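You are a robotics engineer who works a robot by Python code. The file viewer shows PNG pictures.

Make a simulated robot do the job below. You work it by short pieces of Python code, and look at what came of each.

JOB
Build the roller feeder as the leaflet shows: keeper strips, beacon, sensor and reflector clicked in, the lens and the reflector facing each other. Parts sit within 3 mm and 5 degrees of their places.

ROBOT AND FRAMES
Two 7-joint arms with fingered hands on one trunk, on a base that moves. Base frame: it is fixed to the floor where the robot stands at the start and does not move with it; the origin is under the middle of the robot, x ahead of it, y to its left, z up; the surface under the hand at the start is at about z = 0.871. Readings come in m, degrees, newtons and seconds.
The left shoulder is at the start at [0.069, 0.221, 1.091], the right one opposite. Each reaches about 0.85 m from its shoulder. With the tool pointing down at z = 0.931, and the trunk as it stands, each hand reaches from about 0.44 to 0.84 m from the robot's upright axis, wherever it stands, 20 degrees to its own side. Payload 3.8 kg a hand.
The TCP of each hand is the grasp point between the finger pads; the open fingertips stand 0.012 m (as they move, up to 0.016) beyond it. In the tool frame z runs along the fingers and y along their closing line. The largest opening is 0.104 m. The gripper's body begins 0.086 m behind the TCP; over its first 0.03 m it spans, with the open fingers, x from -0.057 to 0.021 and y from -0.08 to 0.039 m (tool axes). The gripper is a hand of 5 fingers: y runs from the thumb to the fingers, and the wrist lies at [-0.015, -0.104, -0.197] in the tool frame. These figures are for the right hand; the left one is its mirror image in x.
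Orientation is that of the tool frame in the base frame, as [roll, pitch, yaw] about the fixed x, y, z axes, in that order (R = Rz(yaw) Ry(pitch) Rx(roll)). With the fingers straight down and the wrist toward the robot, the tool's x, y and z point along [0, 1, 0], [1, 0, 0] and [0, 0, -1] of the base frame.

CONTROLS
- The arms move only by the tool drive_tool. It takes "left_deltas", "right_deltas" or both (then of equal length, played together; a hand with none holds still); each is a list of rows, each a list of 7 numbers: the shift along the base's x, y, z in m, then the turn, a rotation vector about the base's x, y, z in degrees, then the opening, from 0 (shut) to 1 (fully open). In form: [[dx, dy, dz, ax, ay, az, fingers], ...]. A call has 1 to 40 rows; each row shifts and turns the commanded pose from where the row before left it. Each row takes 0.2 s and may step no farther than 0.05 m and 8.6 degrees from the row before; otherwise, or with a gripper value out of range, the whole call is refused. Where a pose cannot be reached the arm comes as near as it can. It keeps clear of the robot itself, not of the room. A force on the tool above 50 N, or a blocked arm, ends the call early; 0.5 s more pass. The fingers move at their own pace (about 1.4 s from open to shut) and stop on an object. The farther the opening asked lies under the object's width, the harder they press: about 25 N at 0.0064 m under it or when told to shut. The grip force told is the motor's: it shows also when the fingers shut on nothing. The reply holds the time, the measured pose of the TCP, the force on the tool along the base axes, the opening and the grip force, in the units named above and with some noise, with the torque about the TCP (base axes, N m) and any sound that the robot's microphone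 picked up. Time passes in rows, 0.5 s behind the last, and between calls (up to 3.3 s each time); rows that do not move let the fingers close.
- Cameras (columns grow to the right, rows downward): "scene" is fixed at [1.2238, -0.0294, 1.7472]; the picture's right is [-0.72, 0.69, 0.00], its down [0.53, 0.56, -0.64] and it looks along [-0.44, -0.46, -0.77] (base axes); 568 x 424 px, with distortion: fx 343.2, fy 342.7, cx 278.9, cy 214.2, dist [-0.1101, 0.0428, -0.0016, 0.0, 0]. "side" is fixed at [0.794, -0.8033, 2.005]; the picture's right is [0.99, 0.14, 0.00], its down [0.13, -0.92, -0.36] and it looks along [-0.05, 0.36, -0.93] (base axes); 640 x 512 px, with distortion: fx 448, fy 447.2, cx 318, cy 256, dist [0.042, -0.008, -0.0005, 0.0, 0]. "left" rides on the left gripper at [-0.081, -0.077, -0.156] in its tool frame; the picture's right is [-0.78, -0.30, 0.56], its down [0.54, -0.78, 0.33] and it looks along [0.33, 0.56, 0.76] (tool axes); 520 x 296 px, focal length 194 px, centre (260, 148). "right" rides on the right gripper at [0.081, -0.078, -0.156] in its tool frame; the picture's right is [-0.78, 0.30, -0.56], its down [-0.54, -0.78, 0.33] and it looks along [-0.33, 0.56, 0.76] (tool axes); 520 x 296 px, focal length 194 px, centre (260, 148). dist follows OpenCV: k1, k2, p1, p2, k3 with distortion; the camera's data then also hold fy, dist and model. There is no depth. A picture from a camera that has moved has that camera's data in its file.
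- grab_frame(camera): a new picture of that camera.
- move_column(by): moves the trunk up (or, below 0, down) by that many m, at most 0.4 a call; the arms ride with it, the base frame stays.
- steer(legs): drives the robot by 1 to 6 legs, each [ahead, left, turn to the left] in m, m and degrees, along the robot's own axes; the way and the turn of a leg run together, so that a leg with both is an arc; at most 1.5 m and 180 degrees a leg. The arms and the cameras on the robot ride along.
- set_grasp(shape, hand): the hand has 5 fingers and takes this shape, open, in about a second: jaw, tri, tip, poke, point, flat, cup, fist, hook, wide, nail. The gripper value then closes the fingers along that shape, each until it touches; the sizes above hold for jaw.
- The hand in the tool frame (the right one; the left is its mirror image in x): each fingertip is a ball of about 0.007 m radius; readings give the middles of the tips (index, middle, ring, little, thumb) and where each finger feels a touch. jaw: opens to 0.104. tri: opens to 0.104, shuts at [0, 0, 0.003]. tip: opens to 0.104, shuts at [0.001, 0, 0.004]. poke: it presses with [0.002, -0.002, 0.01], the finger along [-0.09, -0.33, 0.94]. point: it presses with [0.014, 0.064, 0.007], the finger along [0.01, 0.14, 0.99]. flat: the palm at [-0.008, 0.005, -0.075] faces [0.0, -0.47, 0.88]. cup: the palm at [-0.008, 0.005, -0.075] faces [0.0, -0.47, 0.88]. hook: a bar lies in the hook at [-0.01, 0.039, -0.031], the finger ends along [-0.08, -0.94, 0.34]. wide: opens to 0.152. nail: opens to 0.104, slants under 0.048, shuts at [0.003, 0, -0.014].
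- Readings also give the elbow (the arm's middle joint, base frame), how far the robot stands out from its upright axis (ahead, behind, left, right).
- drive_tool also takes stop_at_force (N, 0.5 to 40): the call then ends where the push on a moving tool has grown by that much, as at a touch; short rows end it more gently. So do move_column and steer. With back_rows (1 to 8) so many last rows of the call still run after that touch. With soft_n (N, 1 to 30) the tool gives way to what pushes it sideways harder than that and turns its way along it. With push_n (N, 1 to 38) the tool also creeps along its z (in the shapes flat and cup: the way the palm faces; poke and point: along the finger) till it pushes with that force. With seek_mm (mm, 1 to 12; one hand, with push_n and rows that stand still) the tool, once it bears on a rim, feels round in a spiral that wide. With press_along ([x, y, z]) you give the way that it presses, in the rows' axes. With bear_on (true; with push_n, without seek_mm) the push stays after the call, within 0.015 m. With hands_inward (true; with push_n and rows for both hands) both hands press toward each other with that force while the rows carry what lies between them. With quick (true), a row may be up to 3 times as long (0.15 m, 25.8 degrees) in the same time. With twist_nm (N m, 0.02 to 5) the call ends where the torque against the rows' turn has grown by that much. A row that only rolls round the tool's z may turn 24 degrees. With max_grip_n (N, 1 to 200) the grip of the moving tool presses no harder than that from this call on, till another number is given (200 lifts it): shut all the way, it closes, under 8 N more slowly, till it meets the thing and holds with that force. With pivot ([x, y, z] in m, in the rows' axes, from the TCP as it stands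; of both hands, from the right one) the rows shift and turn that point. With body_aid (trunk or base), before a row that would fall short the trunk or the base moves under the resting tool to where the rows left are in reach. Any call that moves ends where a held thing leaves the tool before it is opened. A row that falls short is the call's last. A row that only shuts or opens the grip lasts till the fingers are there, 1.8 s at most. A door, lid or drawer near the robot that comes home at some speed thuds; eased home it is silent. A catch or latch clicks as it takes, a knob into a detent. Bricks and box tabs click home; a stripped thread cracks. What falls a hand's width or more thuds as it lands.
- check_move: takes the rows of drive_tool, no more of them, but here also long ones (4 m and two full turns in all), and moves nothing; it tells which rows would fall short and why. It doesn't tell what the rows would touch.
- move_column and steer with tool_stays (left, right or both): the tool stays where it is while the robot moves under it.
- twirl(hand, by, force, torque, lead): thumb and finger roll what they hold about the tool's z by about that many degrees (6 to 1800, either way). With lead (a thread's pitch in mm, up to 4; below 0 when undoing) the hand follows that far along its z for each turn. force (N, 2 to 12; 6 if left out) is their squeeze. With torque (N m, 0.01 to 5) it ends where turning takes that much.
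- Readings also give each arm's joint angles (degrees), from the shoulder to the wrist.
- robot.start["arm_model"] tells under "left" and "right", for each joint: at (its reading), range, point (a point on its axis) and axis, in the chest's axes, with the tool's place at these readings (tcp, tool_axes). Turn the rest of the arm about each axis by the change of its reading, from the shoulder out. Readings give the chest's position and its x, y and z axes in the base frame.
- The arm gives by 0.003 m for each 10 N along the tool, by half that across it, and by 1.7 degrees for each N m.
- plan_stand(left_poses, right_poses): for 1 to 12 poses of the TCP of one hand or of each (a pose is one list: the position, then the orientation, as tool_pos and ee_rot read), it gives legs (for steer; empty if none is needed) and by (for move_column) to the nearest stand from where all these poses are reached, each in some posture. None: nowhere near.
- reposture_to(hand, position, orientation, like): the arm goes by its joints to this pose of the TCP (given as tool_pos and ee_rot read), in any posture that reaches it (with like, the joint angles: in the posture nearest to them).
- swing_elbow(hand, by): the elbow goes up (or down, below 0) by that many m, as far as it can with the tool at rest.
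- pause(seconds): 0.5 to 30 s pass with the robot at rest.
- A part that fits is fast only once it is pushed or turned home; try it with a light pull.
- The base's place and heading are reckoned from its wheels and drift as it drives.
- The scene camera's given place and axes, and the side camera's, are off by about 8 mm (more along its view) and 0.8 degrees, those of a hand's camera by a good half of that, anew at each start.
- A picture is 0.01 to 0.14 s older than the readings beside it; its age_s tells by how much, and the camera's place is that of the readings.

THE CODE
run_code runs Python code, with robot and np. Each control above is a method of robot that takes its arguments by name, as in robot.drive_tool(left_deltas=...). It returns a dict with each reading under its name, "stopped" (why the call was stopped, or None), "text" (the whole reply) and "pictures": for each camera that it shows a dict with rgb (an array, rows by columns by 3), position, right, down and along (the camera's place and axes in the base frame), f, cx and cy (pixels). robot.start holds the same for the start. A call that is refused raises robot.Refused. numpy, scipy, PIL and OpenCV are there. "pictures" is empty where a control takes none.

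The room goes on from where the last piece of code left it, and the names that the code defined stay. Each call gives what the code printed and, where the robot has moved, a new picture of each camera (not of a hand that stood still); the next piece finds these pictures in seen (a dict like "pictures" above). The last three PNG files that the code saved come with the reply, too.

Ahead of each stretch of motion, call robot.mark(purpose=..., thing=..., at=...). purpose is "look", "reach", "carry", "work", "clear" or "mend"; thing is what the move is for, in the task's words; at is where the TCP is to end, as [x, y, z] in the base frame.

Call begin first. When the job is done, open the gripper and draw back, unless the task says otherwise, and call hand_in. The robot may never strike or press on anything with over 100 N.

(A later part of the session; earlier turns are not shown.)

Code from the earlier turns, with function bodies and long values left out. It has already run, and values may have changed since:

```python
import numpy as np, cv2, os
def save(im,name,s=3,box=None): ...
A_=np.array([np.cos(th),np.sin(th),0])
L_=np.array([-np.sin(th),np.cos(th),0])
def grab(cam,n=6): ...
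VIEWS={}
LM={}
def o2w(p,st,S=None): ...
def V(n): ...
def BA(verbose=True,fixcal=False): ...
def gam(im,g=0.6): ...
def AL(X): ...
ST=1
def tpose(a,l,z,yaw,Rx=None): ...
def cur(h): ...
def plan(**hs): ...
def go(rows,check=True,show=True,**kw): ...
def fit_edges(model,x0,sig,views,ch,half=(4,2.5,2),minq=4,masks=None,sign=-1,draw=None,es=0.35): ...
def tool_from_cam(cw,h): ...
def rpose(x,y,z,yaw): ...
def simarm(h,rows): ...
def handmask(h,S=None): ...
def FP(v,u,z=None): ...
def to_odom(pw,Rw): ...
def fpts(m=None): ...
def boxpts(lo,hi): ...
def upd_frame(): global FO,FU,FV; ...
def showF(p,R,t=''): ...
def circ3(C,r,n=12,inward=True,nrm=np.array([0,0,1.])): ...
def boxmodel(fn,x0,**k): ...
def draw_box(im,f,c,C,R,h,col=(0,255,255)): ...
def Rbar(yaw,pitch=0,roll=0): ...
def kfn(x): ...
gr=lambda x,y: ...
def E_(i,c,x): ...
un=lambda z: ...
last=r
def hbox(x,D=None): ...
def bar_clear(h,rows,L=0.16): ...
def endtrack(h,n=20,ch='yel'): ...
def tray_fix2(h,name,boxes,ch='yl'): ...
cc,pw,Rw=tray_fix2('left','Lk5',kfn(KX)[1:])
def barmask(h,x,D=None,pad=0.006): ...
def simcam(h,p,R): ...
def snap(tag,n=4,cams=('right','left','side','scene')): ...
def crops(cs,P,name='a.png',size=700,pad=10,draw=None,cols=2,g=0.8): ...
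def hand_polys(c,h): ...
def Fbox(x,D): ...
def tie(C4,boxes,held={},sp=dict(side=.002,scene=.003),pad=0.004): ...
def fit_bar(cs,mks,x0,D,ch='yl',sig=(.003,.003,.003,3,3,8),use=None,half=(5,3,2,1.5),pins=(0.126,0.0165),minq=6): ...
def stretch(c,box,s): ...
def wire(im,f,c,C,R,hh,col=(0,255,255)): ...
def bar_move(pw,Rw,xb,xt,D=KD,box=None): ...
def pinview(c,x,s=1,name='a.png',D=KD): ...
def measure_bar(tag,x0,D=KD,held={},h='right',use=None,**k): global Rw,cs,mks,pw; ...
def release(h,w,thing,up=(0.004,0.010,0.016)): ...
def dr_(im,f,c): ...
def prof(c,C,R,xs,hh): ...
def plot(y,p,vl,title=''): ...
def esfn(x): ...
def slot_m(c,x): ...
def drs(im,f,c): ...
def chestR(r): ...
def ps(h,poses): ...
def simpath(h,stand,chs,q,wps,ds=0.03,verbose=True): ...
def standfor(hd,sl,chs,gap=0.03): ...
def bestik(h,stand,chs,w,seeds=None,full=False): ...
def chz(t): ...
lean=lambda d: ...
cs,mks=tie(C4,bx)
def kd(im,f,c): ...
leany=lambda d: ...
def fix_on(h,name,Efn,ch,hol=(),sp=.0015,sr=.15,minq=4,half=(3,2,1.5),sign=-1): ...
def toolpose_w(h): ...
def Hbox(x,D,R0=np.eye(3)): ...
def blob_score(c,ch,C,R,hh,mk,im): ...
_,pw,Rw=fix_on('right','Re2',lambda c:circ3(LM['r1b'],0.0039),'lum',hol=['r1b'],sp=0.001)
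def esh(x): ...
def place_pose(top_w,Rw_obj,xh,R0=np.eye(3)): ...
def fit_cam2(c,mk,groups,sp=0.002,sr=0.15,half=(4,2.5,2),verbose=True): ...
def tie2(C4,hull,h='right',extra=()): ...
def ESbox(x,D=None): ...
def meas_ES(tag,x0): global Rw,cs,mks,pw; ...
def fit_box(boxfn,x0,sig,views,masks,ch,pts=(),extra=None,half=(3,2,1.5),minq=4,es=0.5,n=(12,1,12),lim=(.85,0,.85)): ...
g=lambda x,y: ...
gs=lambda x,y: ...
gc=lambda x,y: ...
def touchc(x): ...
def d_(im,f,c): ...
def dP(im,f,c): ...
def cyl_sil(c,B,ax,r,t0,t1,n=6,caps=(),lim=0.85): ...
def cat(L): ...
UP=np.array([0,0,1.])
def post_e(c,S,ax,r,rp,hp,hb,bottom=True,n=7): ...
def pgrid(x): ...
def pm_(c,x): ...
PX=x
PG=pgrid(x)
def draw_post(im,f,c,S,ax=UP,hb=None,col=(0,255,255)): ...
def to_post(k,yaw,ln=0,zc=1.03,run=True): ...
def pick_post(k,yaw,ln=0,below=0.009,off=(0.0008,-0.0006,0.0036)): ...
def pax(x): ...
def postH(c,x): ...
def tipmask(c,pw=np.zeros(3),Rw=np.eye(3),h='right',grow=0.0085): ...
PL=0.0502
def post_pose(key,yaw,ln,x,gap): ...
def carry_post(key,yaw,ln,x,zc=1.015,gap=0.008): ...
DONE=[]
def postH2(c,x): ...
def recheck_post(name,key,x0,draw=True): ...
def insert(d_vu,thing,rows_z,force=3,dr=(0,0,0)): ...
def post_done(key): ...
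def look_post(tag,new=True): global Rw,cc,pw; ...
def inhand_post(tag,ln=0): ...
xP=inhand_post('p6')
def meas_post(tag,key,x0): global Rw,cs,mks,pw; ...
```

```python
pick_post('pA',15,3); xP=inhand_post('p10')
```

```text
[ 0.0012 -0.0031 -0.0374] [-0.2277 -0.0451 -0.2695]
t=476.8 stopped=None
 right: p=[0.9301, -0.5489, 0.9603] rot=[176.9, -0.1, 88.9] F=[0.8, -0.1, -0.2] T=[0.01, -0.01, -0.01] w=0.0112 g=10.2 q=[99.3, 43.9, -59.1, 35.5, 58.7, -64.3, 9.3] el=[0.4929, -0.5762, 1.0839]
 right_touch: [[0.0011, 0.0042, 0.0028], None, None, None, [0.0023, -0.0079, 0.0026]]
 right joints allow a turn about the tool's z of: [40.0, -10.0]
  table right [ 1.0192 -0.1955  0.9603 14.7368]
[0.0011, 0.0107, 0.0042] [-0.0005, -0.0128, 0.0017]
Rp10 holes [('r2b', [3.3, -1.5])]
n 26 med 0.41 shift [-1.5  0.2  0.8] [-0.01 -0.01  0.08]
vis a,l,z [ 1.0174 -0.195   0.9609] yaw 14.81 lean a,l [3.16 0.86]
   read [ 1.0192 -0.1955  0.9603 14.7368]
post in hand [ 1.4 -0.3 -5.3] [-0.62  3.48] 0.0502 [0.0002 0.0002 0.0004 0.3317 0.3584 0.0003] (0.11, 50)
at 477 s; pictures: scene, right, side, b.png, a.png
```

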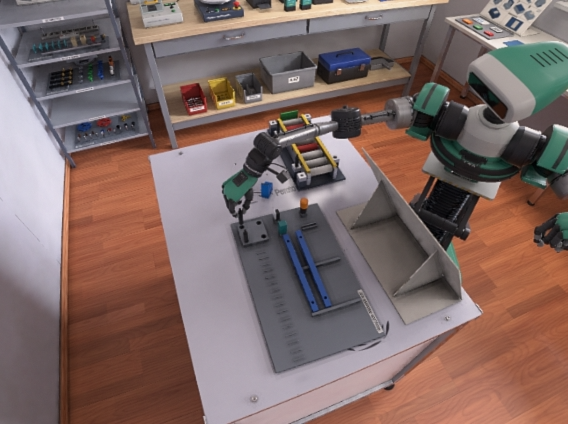

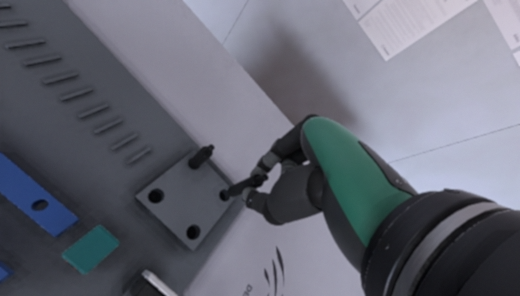

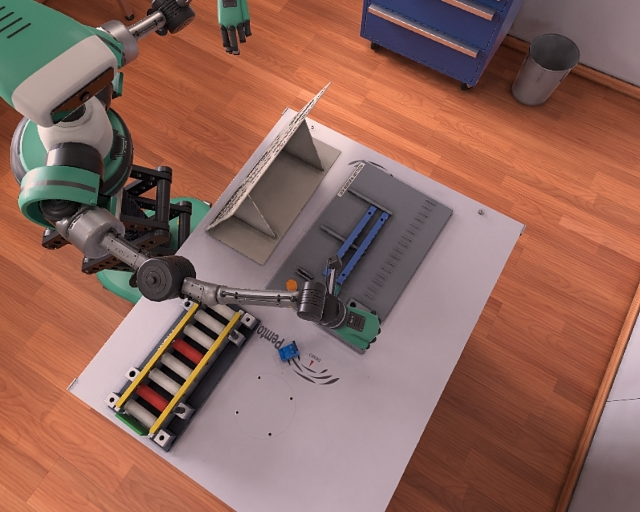

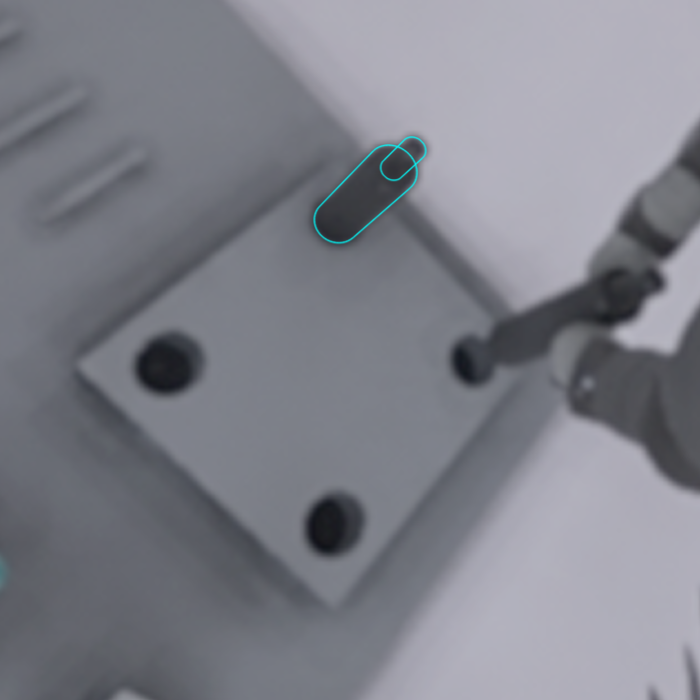

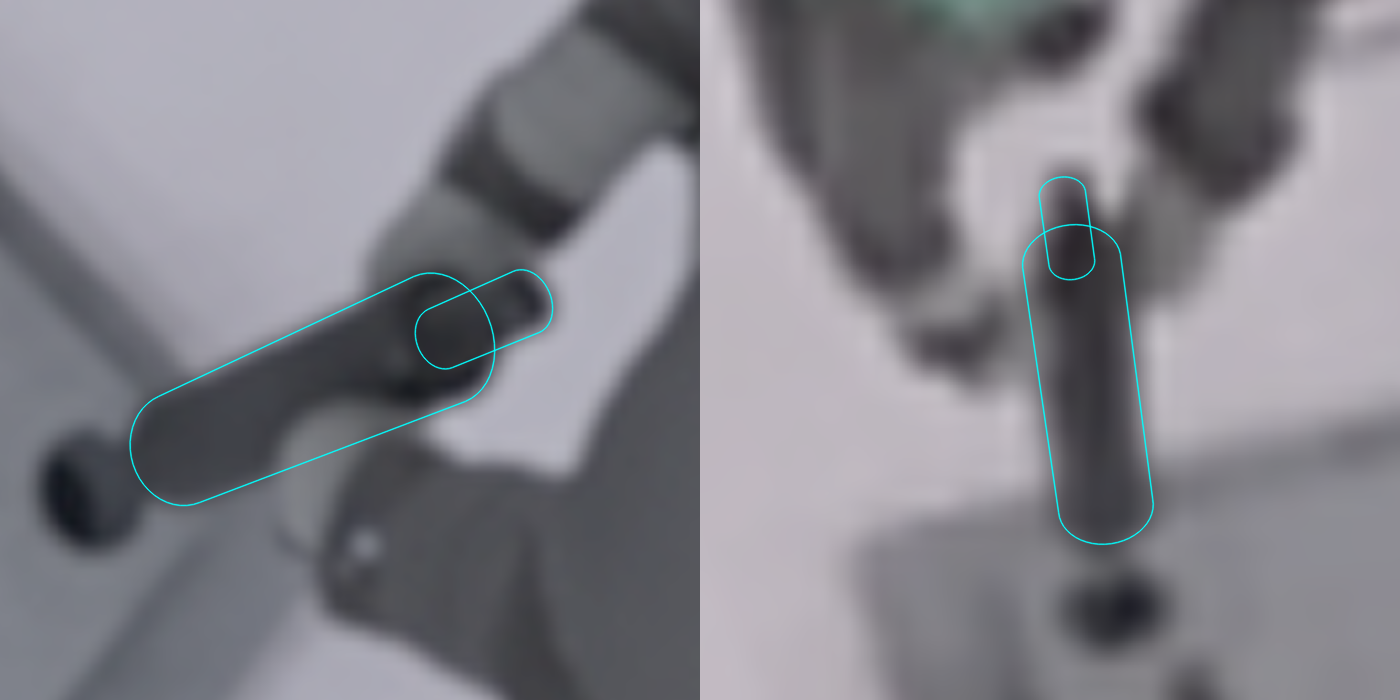

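```python
def carry_post2(key,yaw,ln,x,via,zc=1.04,gap=0.008):
    p,R=to_odom(*post_pose(key,yaw,ln,x,gap))
    rows=plan(right=dict(pts=[tpose(*v,0)[0] for v in via]+[p*[1,1,0]+[0,0,zc],p],R1=R,rspan=(0.12,0.85),rad=0.04)); simarm('right',rows['right'])
    robot.mark(purpose='carry',thing='post',at=list(p))
    r=go(rows)
    if r: print('elbow',AL(o2w(last['right_elbow'],ST)),last['right_fingertips'][0],last['right_fingertips'][4])
    return r
r=carry_post2('postFR',85,0,xP,[(1.005,-0.205,1.015),(0.85,-0.35,1.04)],zc=1.03)
if r: xP2=meas_post('p11','postFR',xP)
```

```text
sim right elbow end [ 0.296 -0.619  1.098] min z 1.082 leaflet dist elbow 0.188 forearm 0.163 q [100. 134. -76.  94. 134. -99. -82.]
18 rows: every row is in reach
t=480.9 stopped=None
 right: p=[0.4365, -0.7853, 0.9788] rot=[176.3, 0.9, 159.3] F=[-0.2, -0.3, -0.5] T=[-0.02, -0.02, -0.02] w=0.0112 g=10.2 q=[104.8, 133.8, -76.8, 94.1, 130.9, -100.3, -80.3] el=[0.1194, -0.7619, 1.084]
 right_touch: [[0.0026, 0.0049, 0.0029], None, None, None, [0.0024, -0.0081, 0.0028]]
 right joints allow a turn about the tool's z of: [280.0, -90.0]
  table right [ 0.6089 -0.5577  0.9788 85.2004]
elbow [ 0.2974 -0.6217  1.084 ] [0.0011, 0.0107, 0.0042] [-0.0005, -0.0128, 0.0017]
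right n [55, 53] med 0.34 shift [-0.7  0.1 -0.3] [ 0.03 -0.    0.12]
scene n [34, 77] med 0.4 shift [-0.2 -0.5 -0.4] [ 0.   -0.02  0.03]
tool v,u,z-top [-74.1 -90.6  50.6] yaw 86.98 lean v,u [1.28 3.77]
in hand [ 1.3 -0.3 -5.5] [-1.46  3.62] (0.11, 13) | foot-socket v,u,z mm [-1.9 -0.9  7.9] tilt v,u [ 0.4 -0.2]
at 481 s; pictures: scene, right, side, a.png
```

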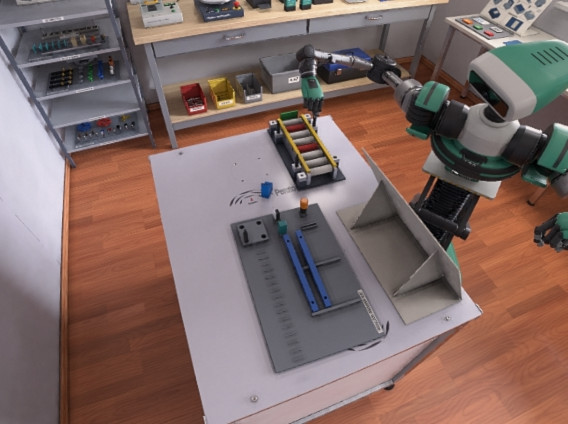

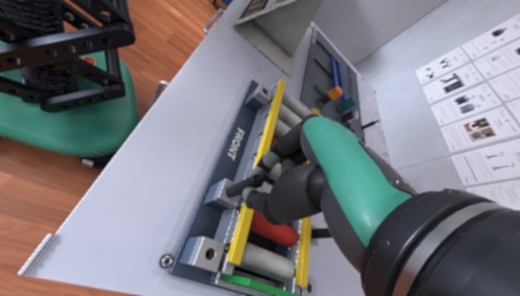

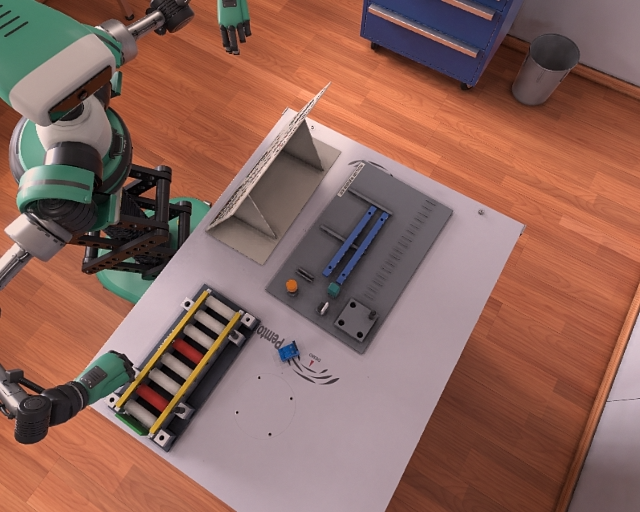

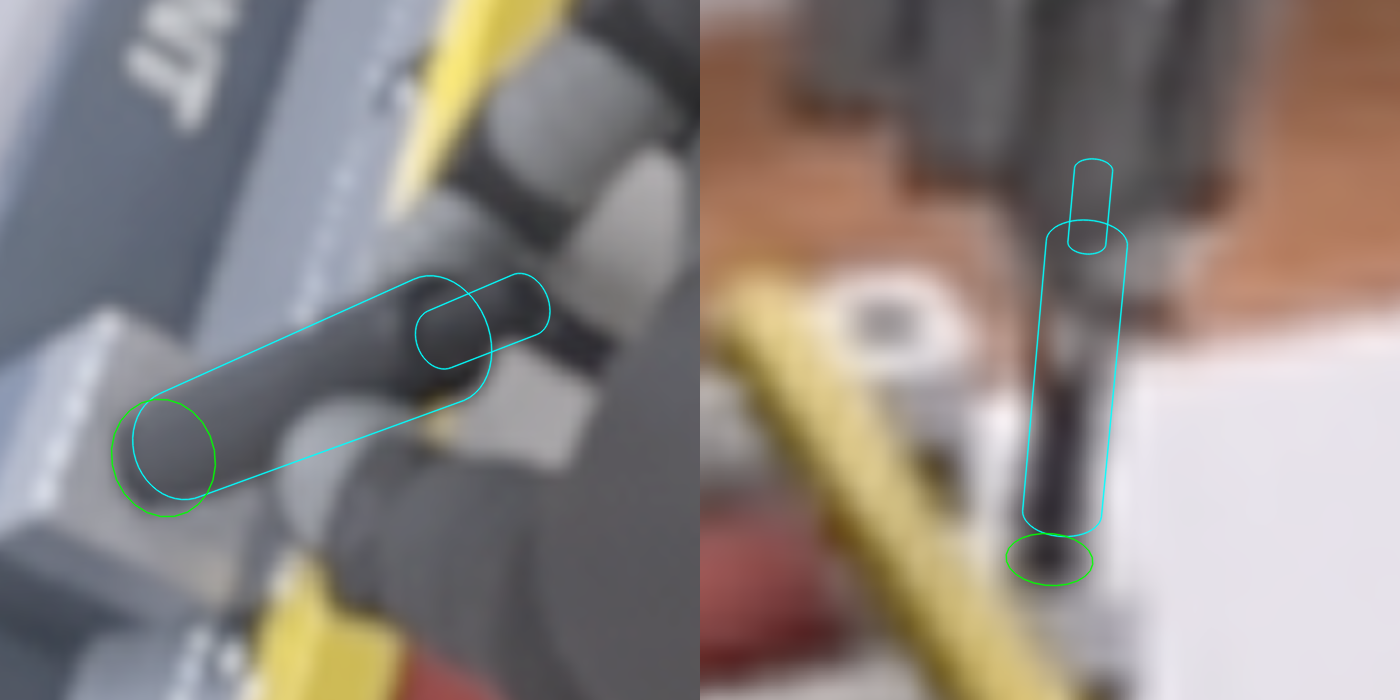

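```python
dz=insert((0.0014,0.0008),'post',[0.002]*5+[0.003]*5)
VIEWS['Rp12']=(grab('right',5),'right',ST); save(gam(V('Rp12')['rgb']),'a.png',6,(180,130,300,230))
```

```text
t=483.7 stopped=stopped in row 11 (right hand): the force on the tool changed by as much as was asked; the commanded pose now lies on the row's line, as far along as the tool got
 right: p=[0.438, -0.7856, 0.9579] rot=[176.3, 0.9, 159.3] F=[0.3, 0.9, 0.1] T=[0.01, -0.01, -0.04] w=0.0106 g=9.9 q=[105.6, 134.5, -80.2, 94.8, 130.0, -98.1, -82.2] el=[0.1157, -0.7585, 1.0777]
 right_touch: [[0.0013, 0.0062, 0.0042], None, None, None, [0.001, -0.0074, 0.0036]]
 right joints allow a turn about the tool's z of: [70.0, -90.0]
 stopped in row 11 (right hand): the force on the tool changed by as much as was asked; the commanded pose now lies on the row's line, as far along as the tool got
  table right [ 0.6104 -0.5576  0.9579 85.2004]
down 0.0209 [0.0011, 0.0107, 0.0042] [-0.0005, -0.0128, 0.0017]
at 484 s; pictures: scene, right, side, a.png
```

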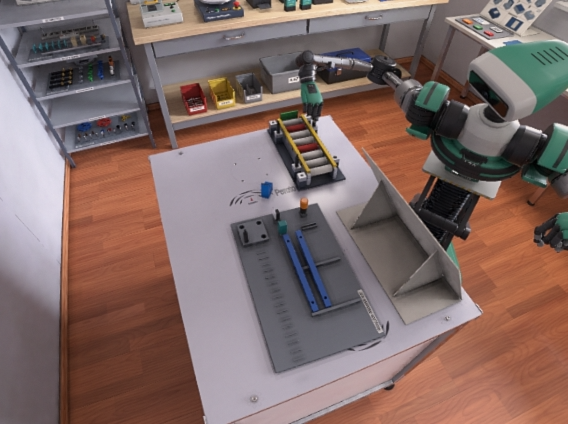

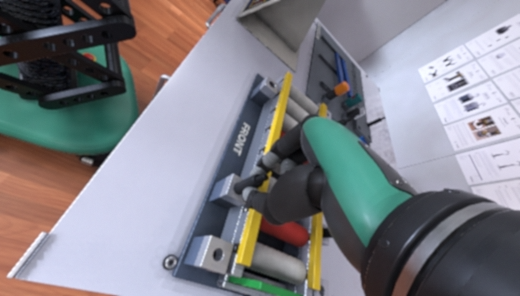

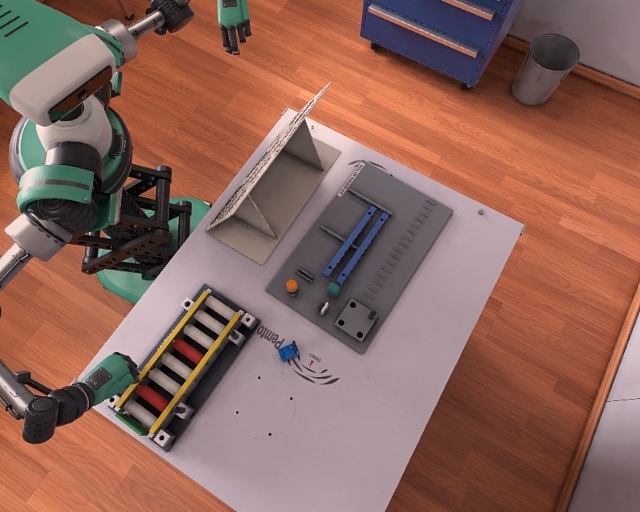

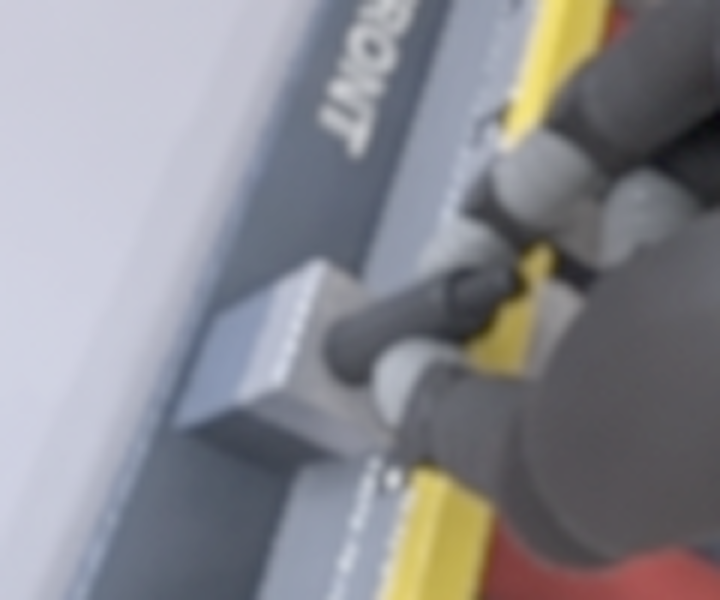

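```python
release('right',0.24,'post',up=(0.005,0.012,0.022)); post_done('postFR')
a=AL(PG['pD']); p,R=tpose(a[0],a[1],0.964,16,lean(6)); p0,_=cur('right')
kk=dict(pts=[p0*[1,1,0]+[0,0,1.02],tpose(0.8,-0.37,1.025,0)[0],p+[0,0,0.035],p],R1=R,w=0.24,rspan=(0.05,0.8),rad=0.05)
rows=plan(right=kk); simarm('right',rows['right'])
robot.mark(purpose='reach',thing='post',at=list(p))
r=go(rows)
if r: look_post('p13')
```

```text
t=485.7 stopped=None
 right joints allow a turn about the tool's z of: [270.0, -90.0]
 sim right elbow end [ 0.604 -0.31   1.088] min z 1.075 leaflet dist elbow 0.152 forearm 0.121 q [ 99.  37. -58.  32.  54. -61.  12.]
17 rows: every row is in reach
t=489.7 stopped=None
 right: p=[0.9452, -0.493, 0.9648] rot=[174.0, -0.3, 89.9] F=[0.1, 0.5, -0.7] T=[0.01, 0.0, -0.01] w=0.0243 g=0.0 q=[98.7, 37.3, -57.2, 33.0, 53.6, -61.5, 12.6] el=[0.4971, -0.5467, 1.0866]
 right joints allow a turn about the tool's z of: [30.0, -10.0]
  table right [ 1.0184 -0.1376  0.9648 15.7106]
Rp13 holes [('r2b', [2.0, 0.6])]
n 26 med 0.33 shift [-0.4  1.4  0.3] [ 0.   -0.02  0.04]
vis a,l,z [ 1.0166 -0.1372  0.9651] yaw 15.75 lean a,l [5.67 1.69]
   read [ 1.0184 -0.1376  0.9648 15.7106]
at 490 s; pictures: scene, right, side, b.png
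```

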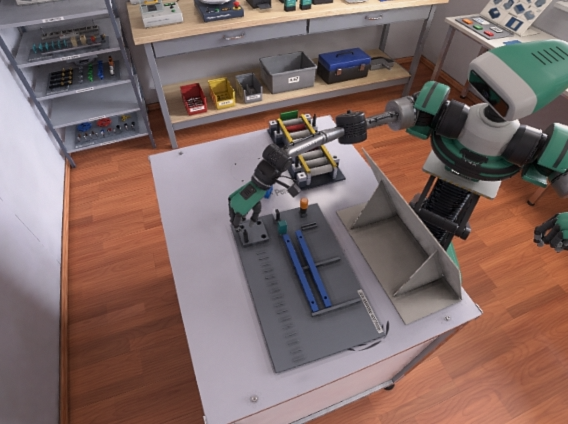

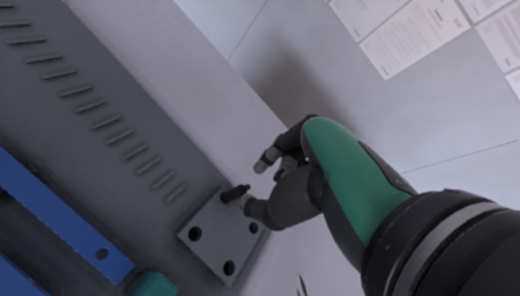

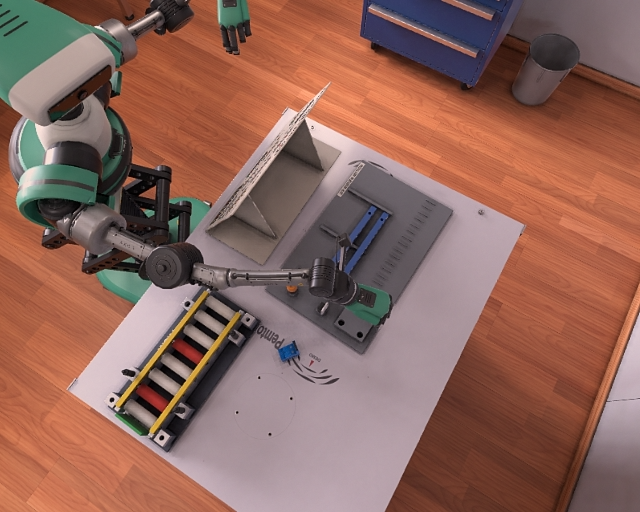

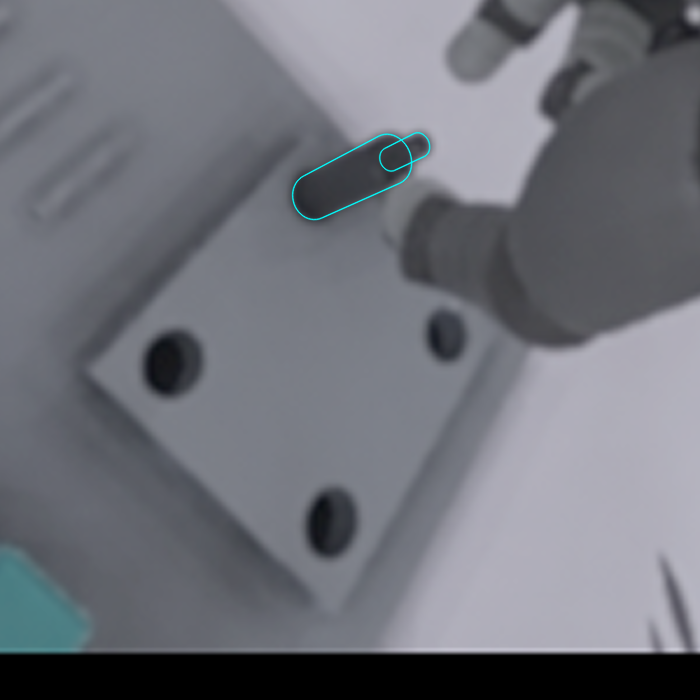

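```python
pick_post('pD',16,6)
for k,o in dict(hA='pA',hB='pB',hC='pC').items(): LM[k]=PG[o]*[1,1,0]+[0,0,PX[8]]
def look_post(tag,new=True):
    global cc,pw,Rw
    VIEWS['R'+tag]=(grab('right',6),'right',ST)
    cc,pw,Rw=fix_on('right','R'+tag,lambda c:cat([circ3(LM[k],0.0069) for k in('hB','hC')]),'lum',minq=3,half=(4,3,2),sp=0.002,hol=['r2b'])
xP=inhand_post('p14')
```

```text
[ 0.002  -0.0032 -0.038 ] [-0.0892 -0.074   0.2383]
t=493.3 stopped=None
 right: p=[0.9487, -0.497, 0.9581] rot=[174.1, -0.1, 90.6] F=[0.5, 0.4, 0.4] T=[0.0, 0.04, -0.03] w=0.0077 g=10.1 q=[98.5, 36.3, -55.7, 30.5, 53.3, -60.5, 10.3] el=[0.4998, -0.5429, 1.087]
 right_touch: [[0.0006, 0.0052, 0.0045], None, None, None, [0.0014, -0.0075, 0.0032]]
 right joints allow a turn about the tool's z of: [30.0, -10.0]
  table right [ 1.0229 -0.1405  0.9581 16.4318]
[0.0011, 0.0106, 0.0039] [-0.0003, -0.014, 0.0032]
Rp14 holes [('r2b', [3.2, 0.1])]
n 24 med 0.51 shift [-0.8  1.5 -1.5] [ 0.05 -0.    0.08]
vis a,l,z [ 1.0204 -0.1398  0.9581] yaw 16.38 lean a,l [5.71 1.67]
   read [ 1.0229 -0.1405  0.9581 16.4318]
post in hand [ 0.3 -0.  -6.4] [-0.73  5.15] 0.0502 [0.0002 0.0003 0.0004 0.3384 0.3552 0.0003] (0.15, 51)
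at 493 s; pictures: scene, right, side, a.png
```

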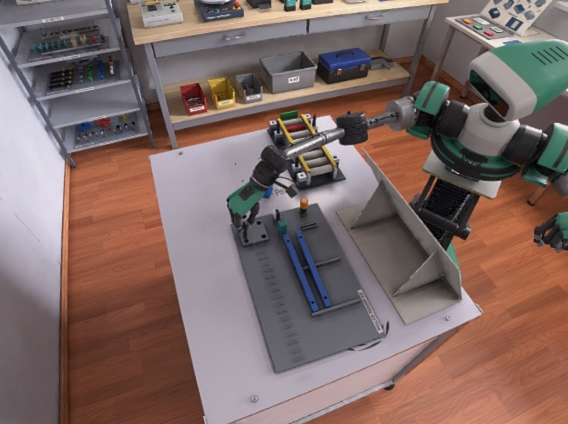

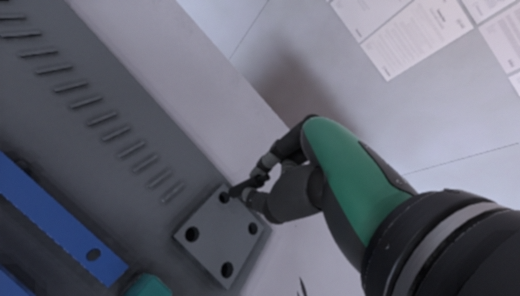

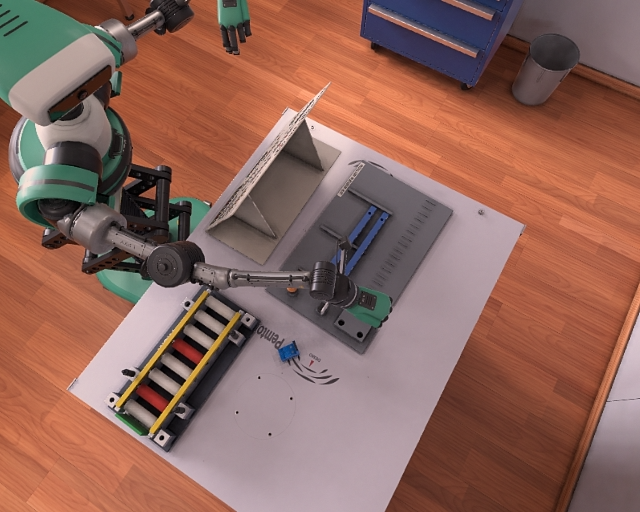

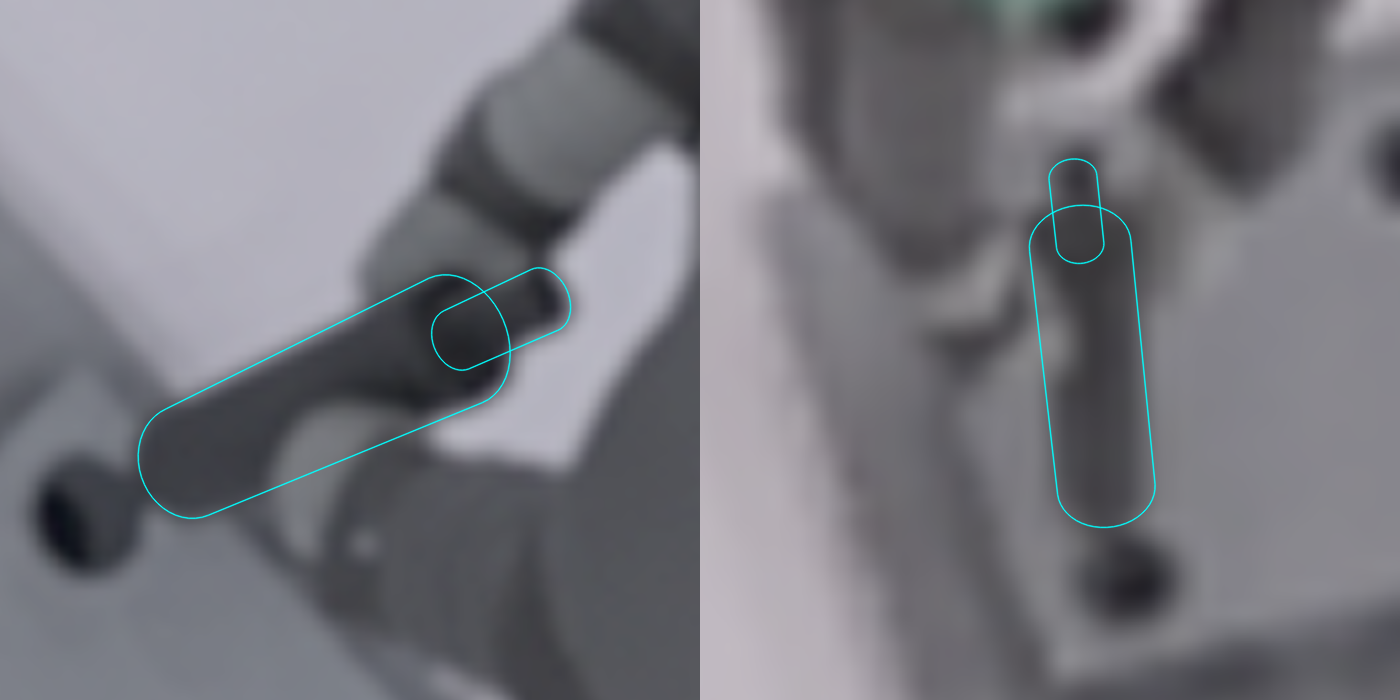

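```python
r=carry_post2('postFL',90,0,xP,[(1.005,-0.155,1.015),(0.85,-0.28,1.045)],zc=1.045)
if r: xP2=meas_post('p15','postFL',xP)
```

```text
sim right elbow end [ 0.331 -0.616  1.136] min z 1.075 leaflet dist elbow 0.153 forearm 0.125 q [ 88. 128. -69. 121. 140. -73. -65.]
18 rows: every row is in reach
t=497.4 stopped=None
 right: p=[0.4949, -0.5923, 0.9787] rot=[174.7, 0.9, 163.9] F=[0.7, -0.5, -0.2] T=[-0.01, 0.0, -0.03] w=0.0077 g=10.6 q=[94.7, 127.5, -71.5, 121.2, 136.7, -75.6, -61.5] el=[0.1547, -0.7656, 1.1163]
 right_touch: [[0.0024, 0.0063, 0.0037], None, None, None, [0.0009, -0.0081, 0.0033]]
 right joints allow a turn about the tool's z of: [60.0, -80.0]
  table right [ 0.6124 -0.3561  0.9787 89.8257]
elbow [ 0.3324 -0.6157  1.1163] [0.0011, 0.0106, 0.0039] [0.0012, -0.0137, 0.0028]
right n [6, 24] med 0.22 shift [-0.1 -1.4 -0. ] [-0.03 -0.   -0.02]
scene n [29, 61] med 0.43 shift [-0.3 -1.  -0.9] [ 0.   -0.03  0.03]
tool v,u,z-top [-77.5 110.8  51.5] yaw 91.77 lean v,u [0.89 5.41]
in hand [ 0.6  0.1 -6.4] [-1.23  4.7 ] (0.13, 12) | foot-socket v,u,z mm [-4.4  0.9  9.6] tilt v,u [ 0.2 -0.7]
at 497 s; pictures: scene, right, side, a.png
```

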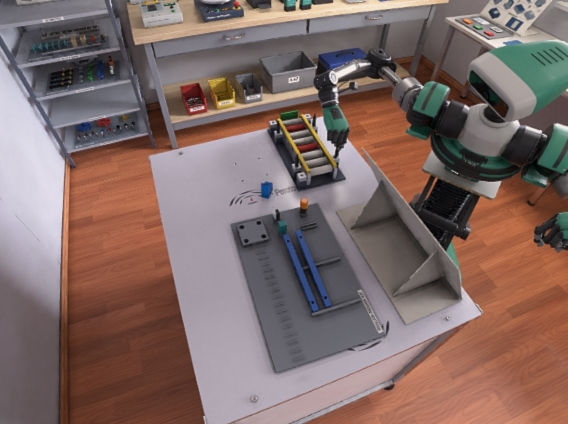

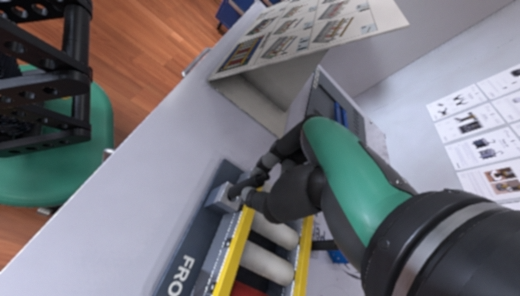

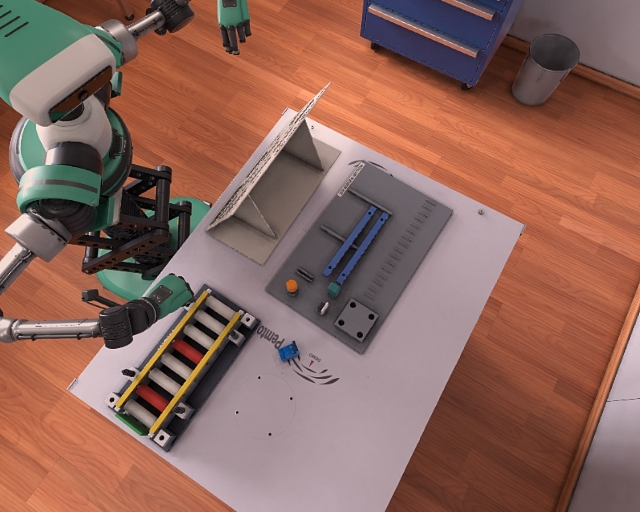

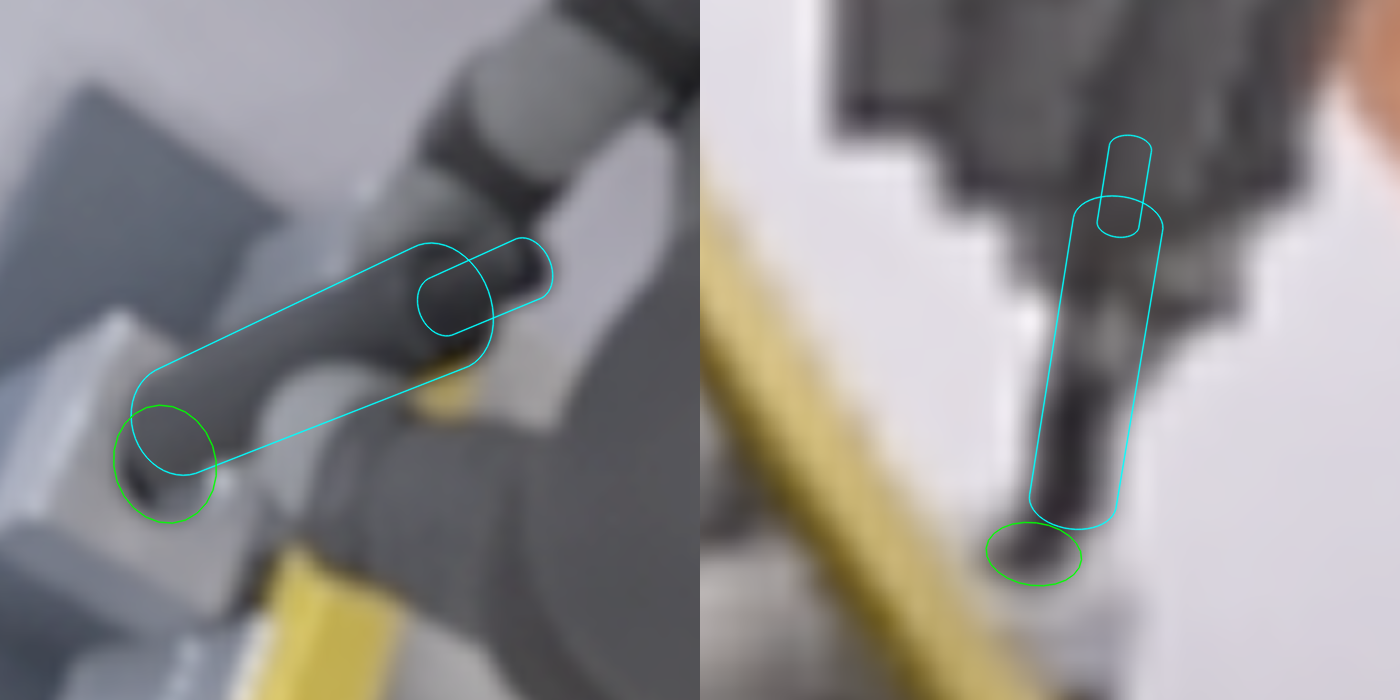

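```python
dz=insert((0.0038,-0.0011),'post',[0.002]*5+[0.003]*6)
VIEWS['Rp16']=(grab('right',5),'right',ST); save(gam(V('Rp16')['rgb']),'a.png',6,(180,130,300,230))
```

```text
t=500.3 stopped=stopped in row 12 (right hand): the force on the tool changed by as much as was asked; the commanded pose now lies on the row's line, as far along as the tool got
 right: p=[0.5, -0.5944, 0.9568] rot=[174.7, 0.9, 163.9] F=[0.3, 0.5, 1.0] T=[0.0, 0.01, 0.01] w=0.0078 g=9.8 q=[94.2, 127.4, -75.2, 121.1, 135.5, -73.0, -64.2] el=[0.1576, -0.7687, 1.1135]
 right_touch: [[0.002, 0.006, 0.0038], None, None, None, [0.0003, -0.0083, 0.0031]]
 right joints allow a turn about the tool's z of: [60.0, -80.0]
 stopped in row 12 (right hand): the force on the tool changed by as much as was asked; the commanded pose now lies on the row's line, as far along as the tool got
  table right [ 0.6178 -0.3567  0.9568 89.8257]
down 0.0219 [0.0011, 0.0106, 0.0039] [0.0012, -0.0137, 0.0028]
at 500 s; pictures: scene, right, side, a.png
```

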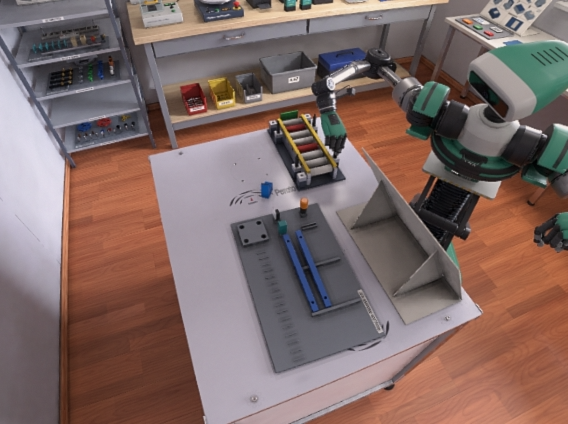

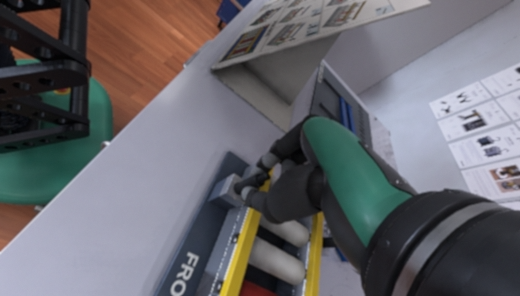

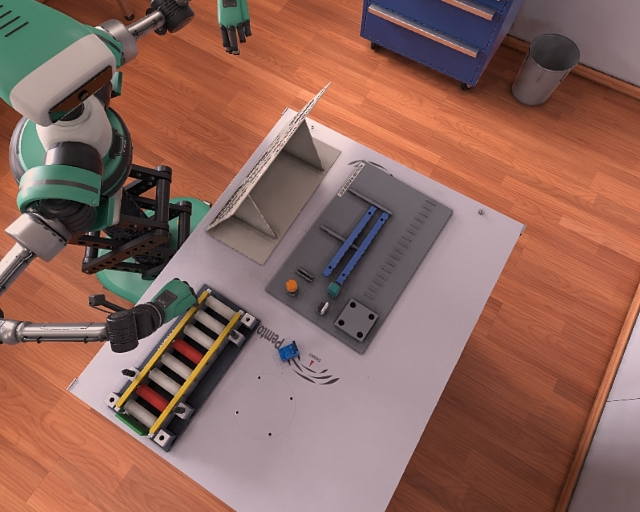

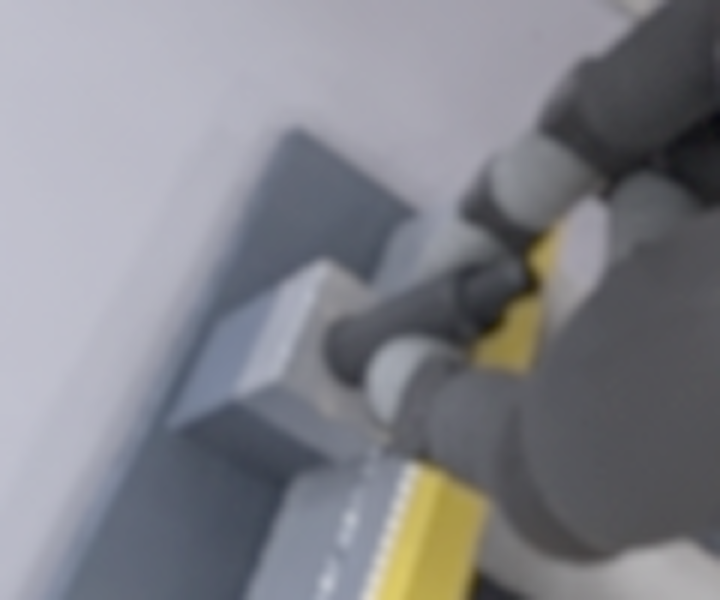

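```python
release('right',0.24,'post',up=(0.005,0.012,0.022)); post_done('postFL')
p0,_=cur('right'); p,R=rpose(0.40,-0.42,1.06,10)
rows=plan(right=dict(pts=[p0+[0,0,0.04],p],R1=R,rspan=(0.1,1),rad=0.04)); simarm('right',rows['right'])
robot.mark(purpose='clear',thing='post',at=list(p))
r=go(rows)
C4=snap('p17',8,cams=('right','side','scene')); cs,mks=tie2(C4,[],extra=DONE)
PK=['postFL','postFR','postBL','postBR']
def dq(im,f,c):
    for k in PK: draw_post(im,f,c,fpts()[k]+[0,0,0.0375],UP,0.0375)
    draw_box(im,f,c,*ESbox([0,-0.172,0.878,0,0,0]))
crops(cs.values(),[FP(v,u,z) for v in(-.08,.08) for u in(-.18,.13) for z in(.92,.98)],size=660,cols=3,pad=3,draw=dq)
```

```text
t=502.4 stopped=None
 right joints allow a turn about the tool's z of: [70.0, -70.0]
 sim right elbow end [ 0.4   -0.596  1.163] min z 1.116 leaflet dist elbow 0.499 forearm 0.258 q [ 71. 116. -37. 119. 113. -68.   2.]
10 rows: every row is in reach
t=504.8 stopped=None
 right: p=[0.5923, -0.5578, 1.0603] rot=[-179.9, -0.1, 119.4] F=[1.2, 0.8, 0.8] T=[0.02, -0.02, 0.01] w=0.0272 g=0.0 q=[71.3, 115.6, -36.5, 118.3, 112.5, -67.9, 2.4] el=[0.227, -0.7639, 1.1631]
 right joints allow a turn about the tool's z of: [180.0, -80.0]
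  table right [ 0.6966 -0.2963  1.0603 45.2423]
right n [19, 35] med 0.39 shift [ 0.4  0.3 -1.9] [ 0.   -0.01  0.29]
side n [64, 82] med 0.22 shift [0.9 0.4 2.8] [-0.   -0.02  0.03]
scene n [30, 33] med 0.3 shift [-0.1 -0.2 -0.2] [ 0.   -0.01  0.02]
at 505 s; pictures: scene, right, side, a.png
```

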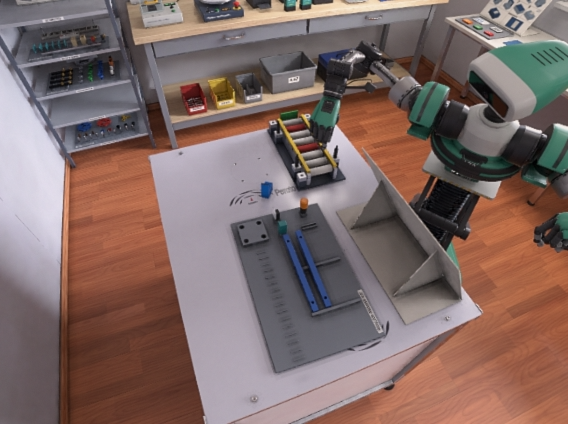

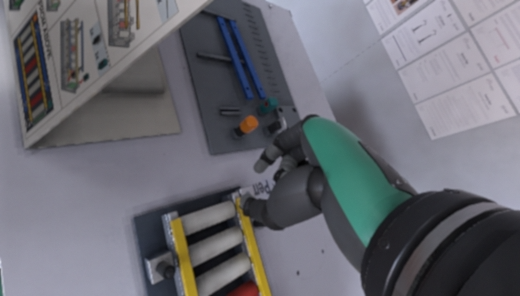

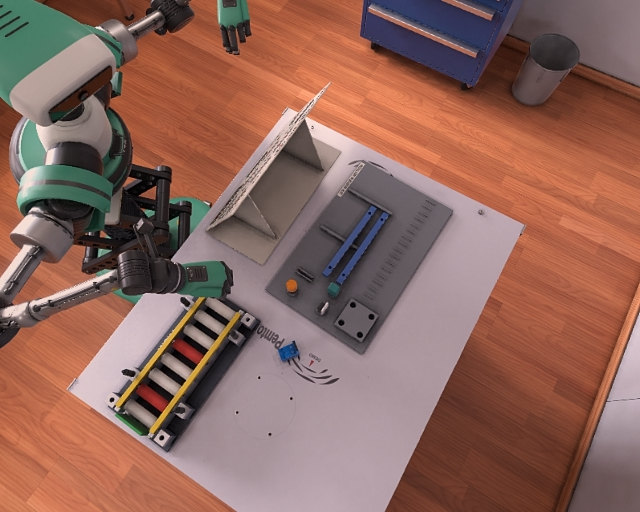

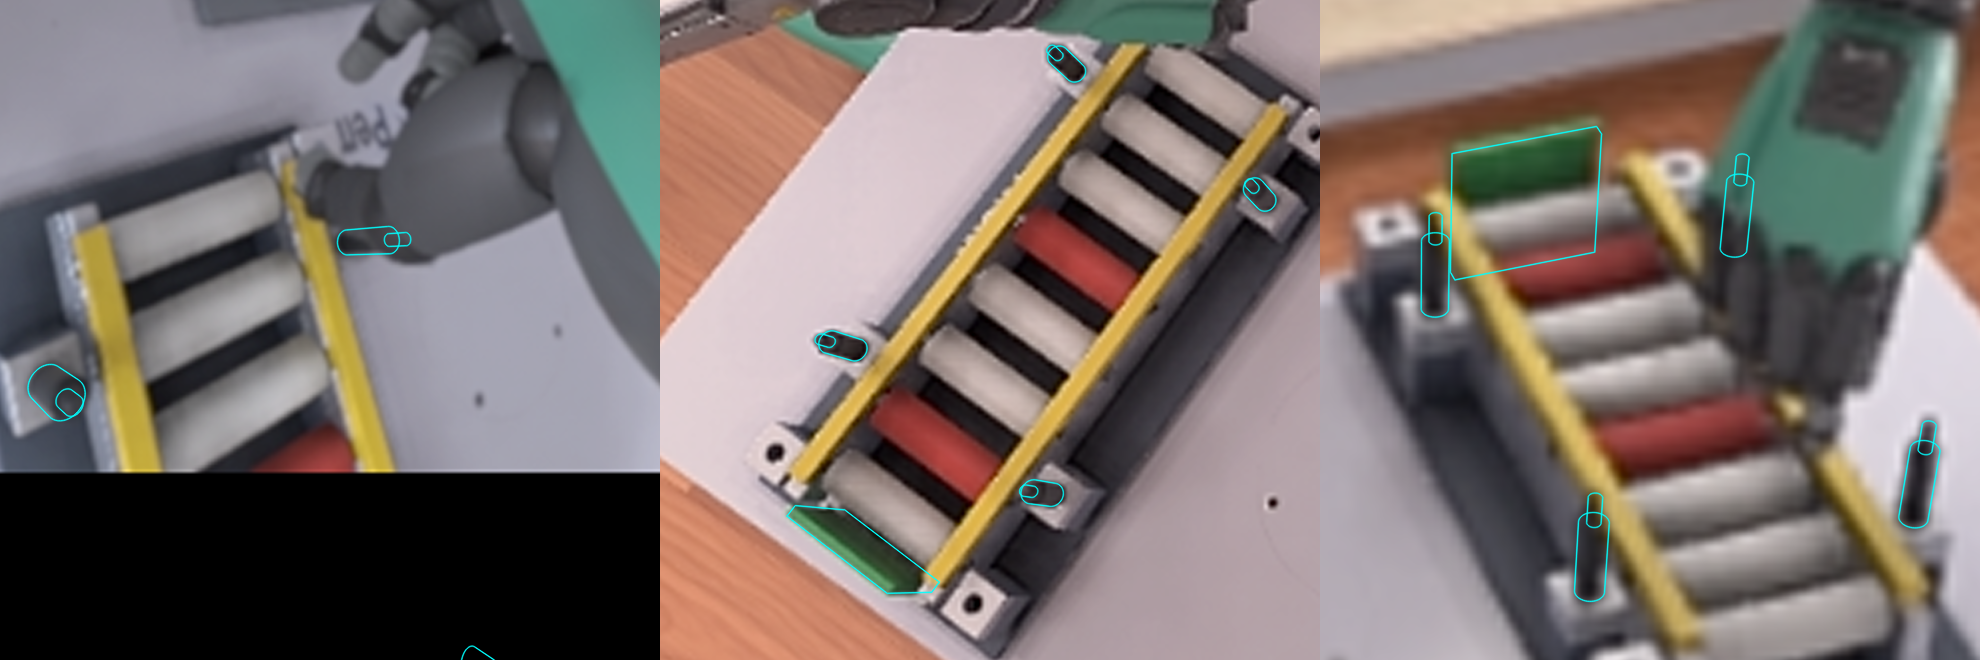

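```python
def rfn(x):
    out=[]
    for k in('r1','r2'):
        a,b=LM[k+'a'],LM[k+'b']; ex=(a-b)/np.linalg.norm(a-b); ey=np.cross(UP,ex); ey/=np.linalg.norm(ey); ez=np.cross(ex,ey)
        out.append(((a+b)/2-ez*(x[2]/2+x[3])+ex*x[4],np.array([ex,ey,ez]).T,np.array(x[:3])/2))
    return out
BA(False); upd_frame()
names=['Lk5','L27','L38','L49','Rp1','Rp5','Rk1','L3','Re1']; vs=[dict(V(n),inf=0.0005 if n[0]=='R' else 0) for n in names]
x=np.array([0.24,0.018,0.011,0,0])
for it in range(2): x,sd,q=fit_edges(boxmodel(rfn,x,n=(20,3,1)),x,[.004,.002,.003,.0004,.002],vs,'blue',half=(3,2,1.5),minq=8,masks=[handmask(VIEWS[n][1]) for n in names])
print(x.round(4),sd.round(4),q,np.linalg.norm(LM['r1a']-LM['r1b']),np.linalg.norm(LM['r2a']-LM['r2b'])); RX=x
for b in rfn(RX): print(AL(b[0]).round(4),np.degrees(np.arcsin(b[1][2,0])).round(2),np.degrees(np.arctan2(b[1][:,0]@L_,b[1][:,0]@A_)).round(2))
crops([vs[i] for i in(0,1,2,4,5,8)],np.vstack([b[0]+boxpts(-b[2],b[2])@b[1].T for b in rfn(RX)]),size=640,cols=3,pad=3,draw=lambda im,f,c:[wire(im,f,c,*b) for b in rfn(RX)])
```

```text
[ 0.2494  0.0161  0.0054 -0.0002  0.0001] [0.0002 0.     0.0003 0.0001 0.0001] (0.22, 654) 0.2004439985959366 0.2003476685988766
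[0.8686 0.0146 0.8968] -5.1 87.34
[0.908  0.0149 0.8966] -5.01 88.1
at 505 s; pictures: a.png
```

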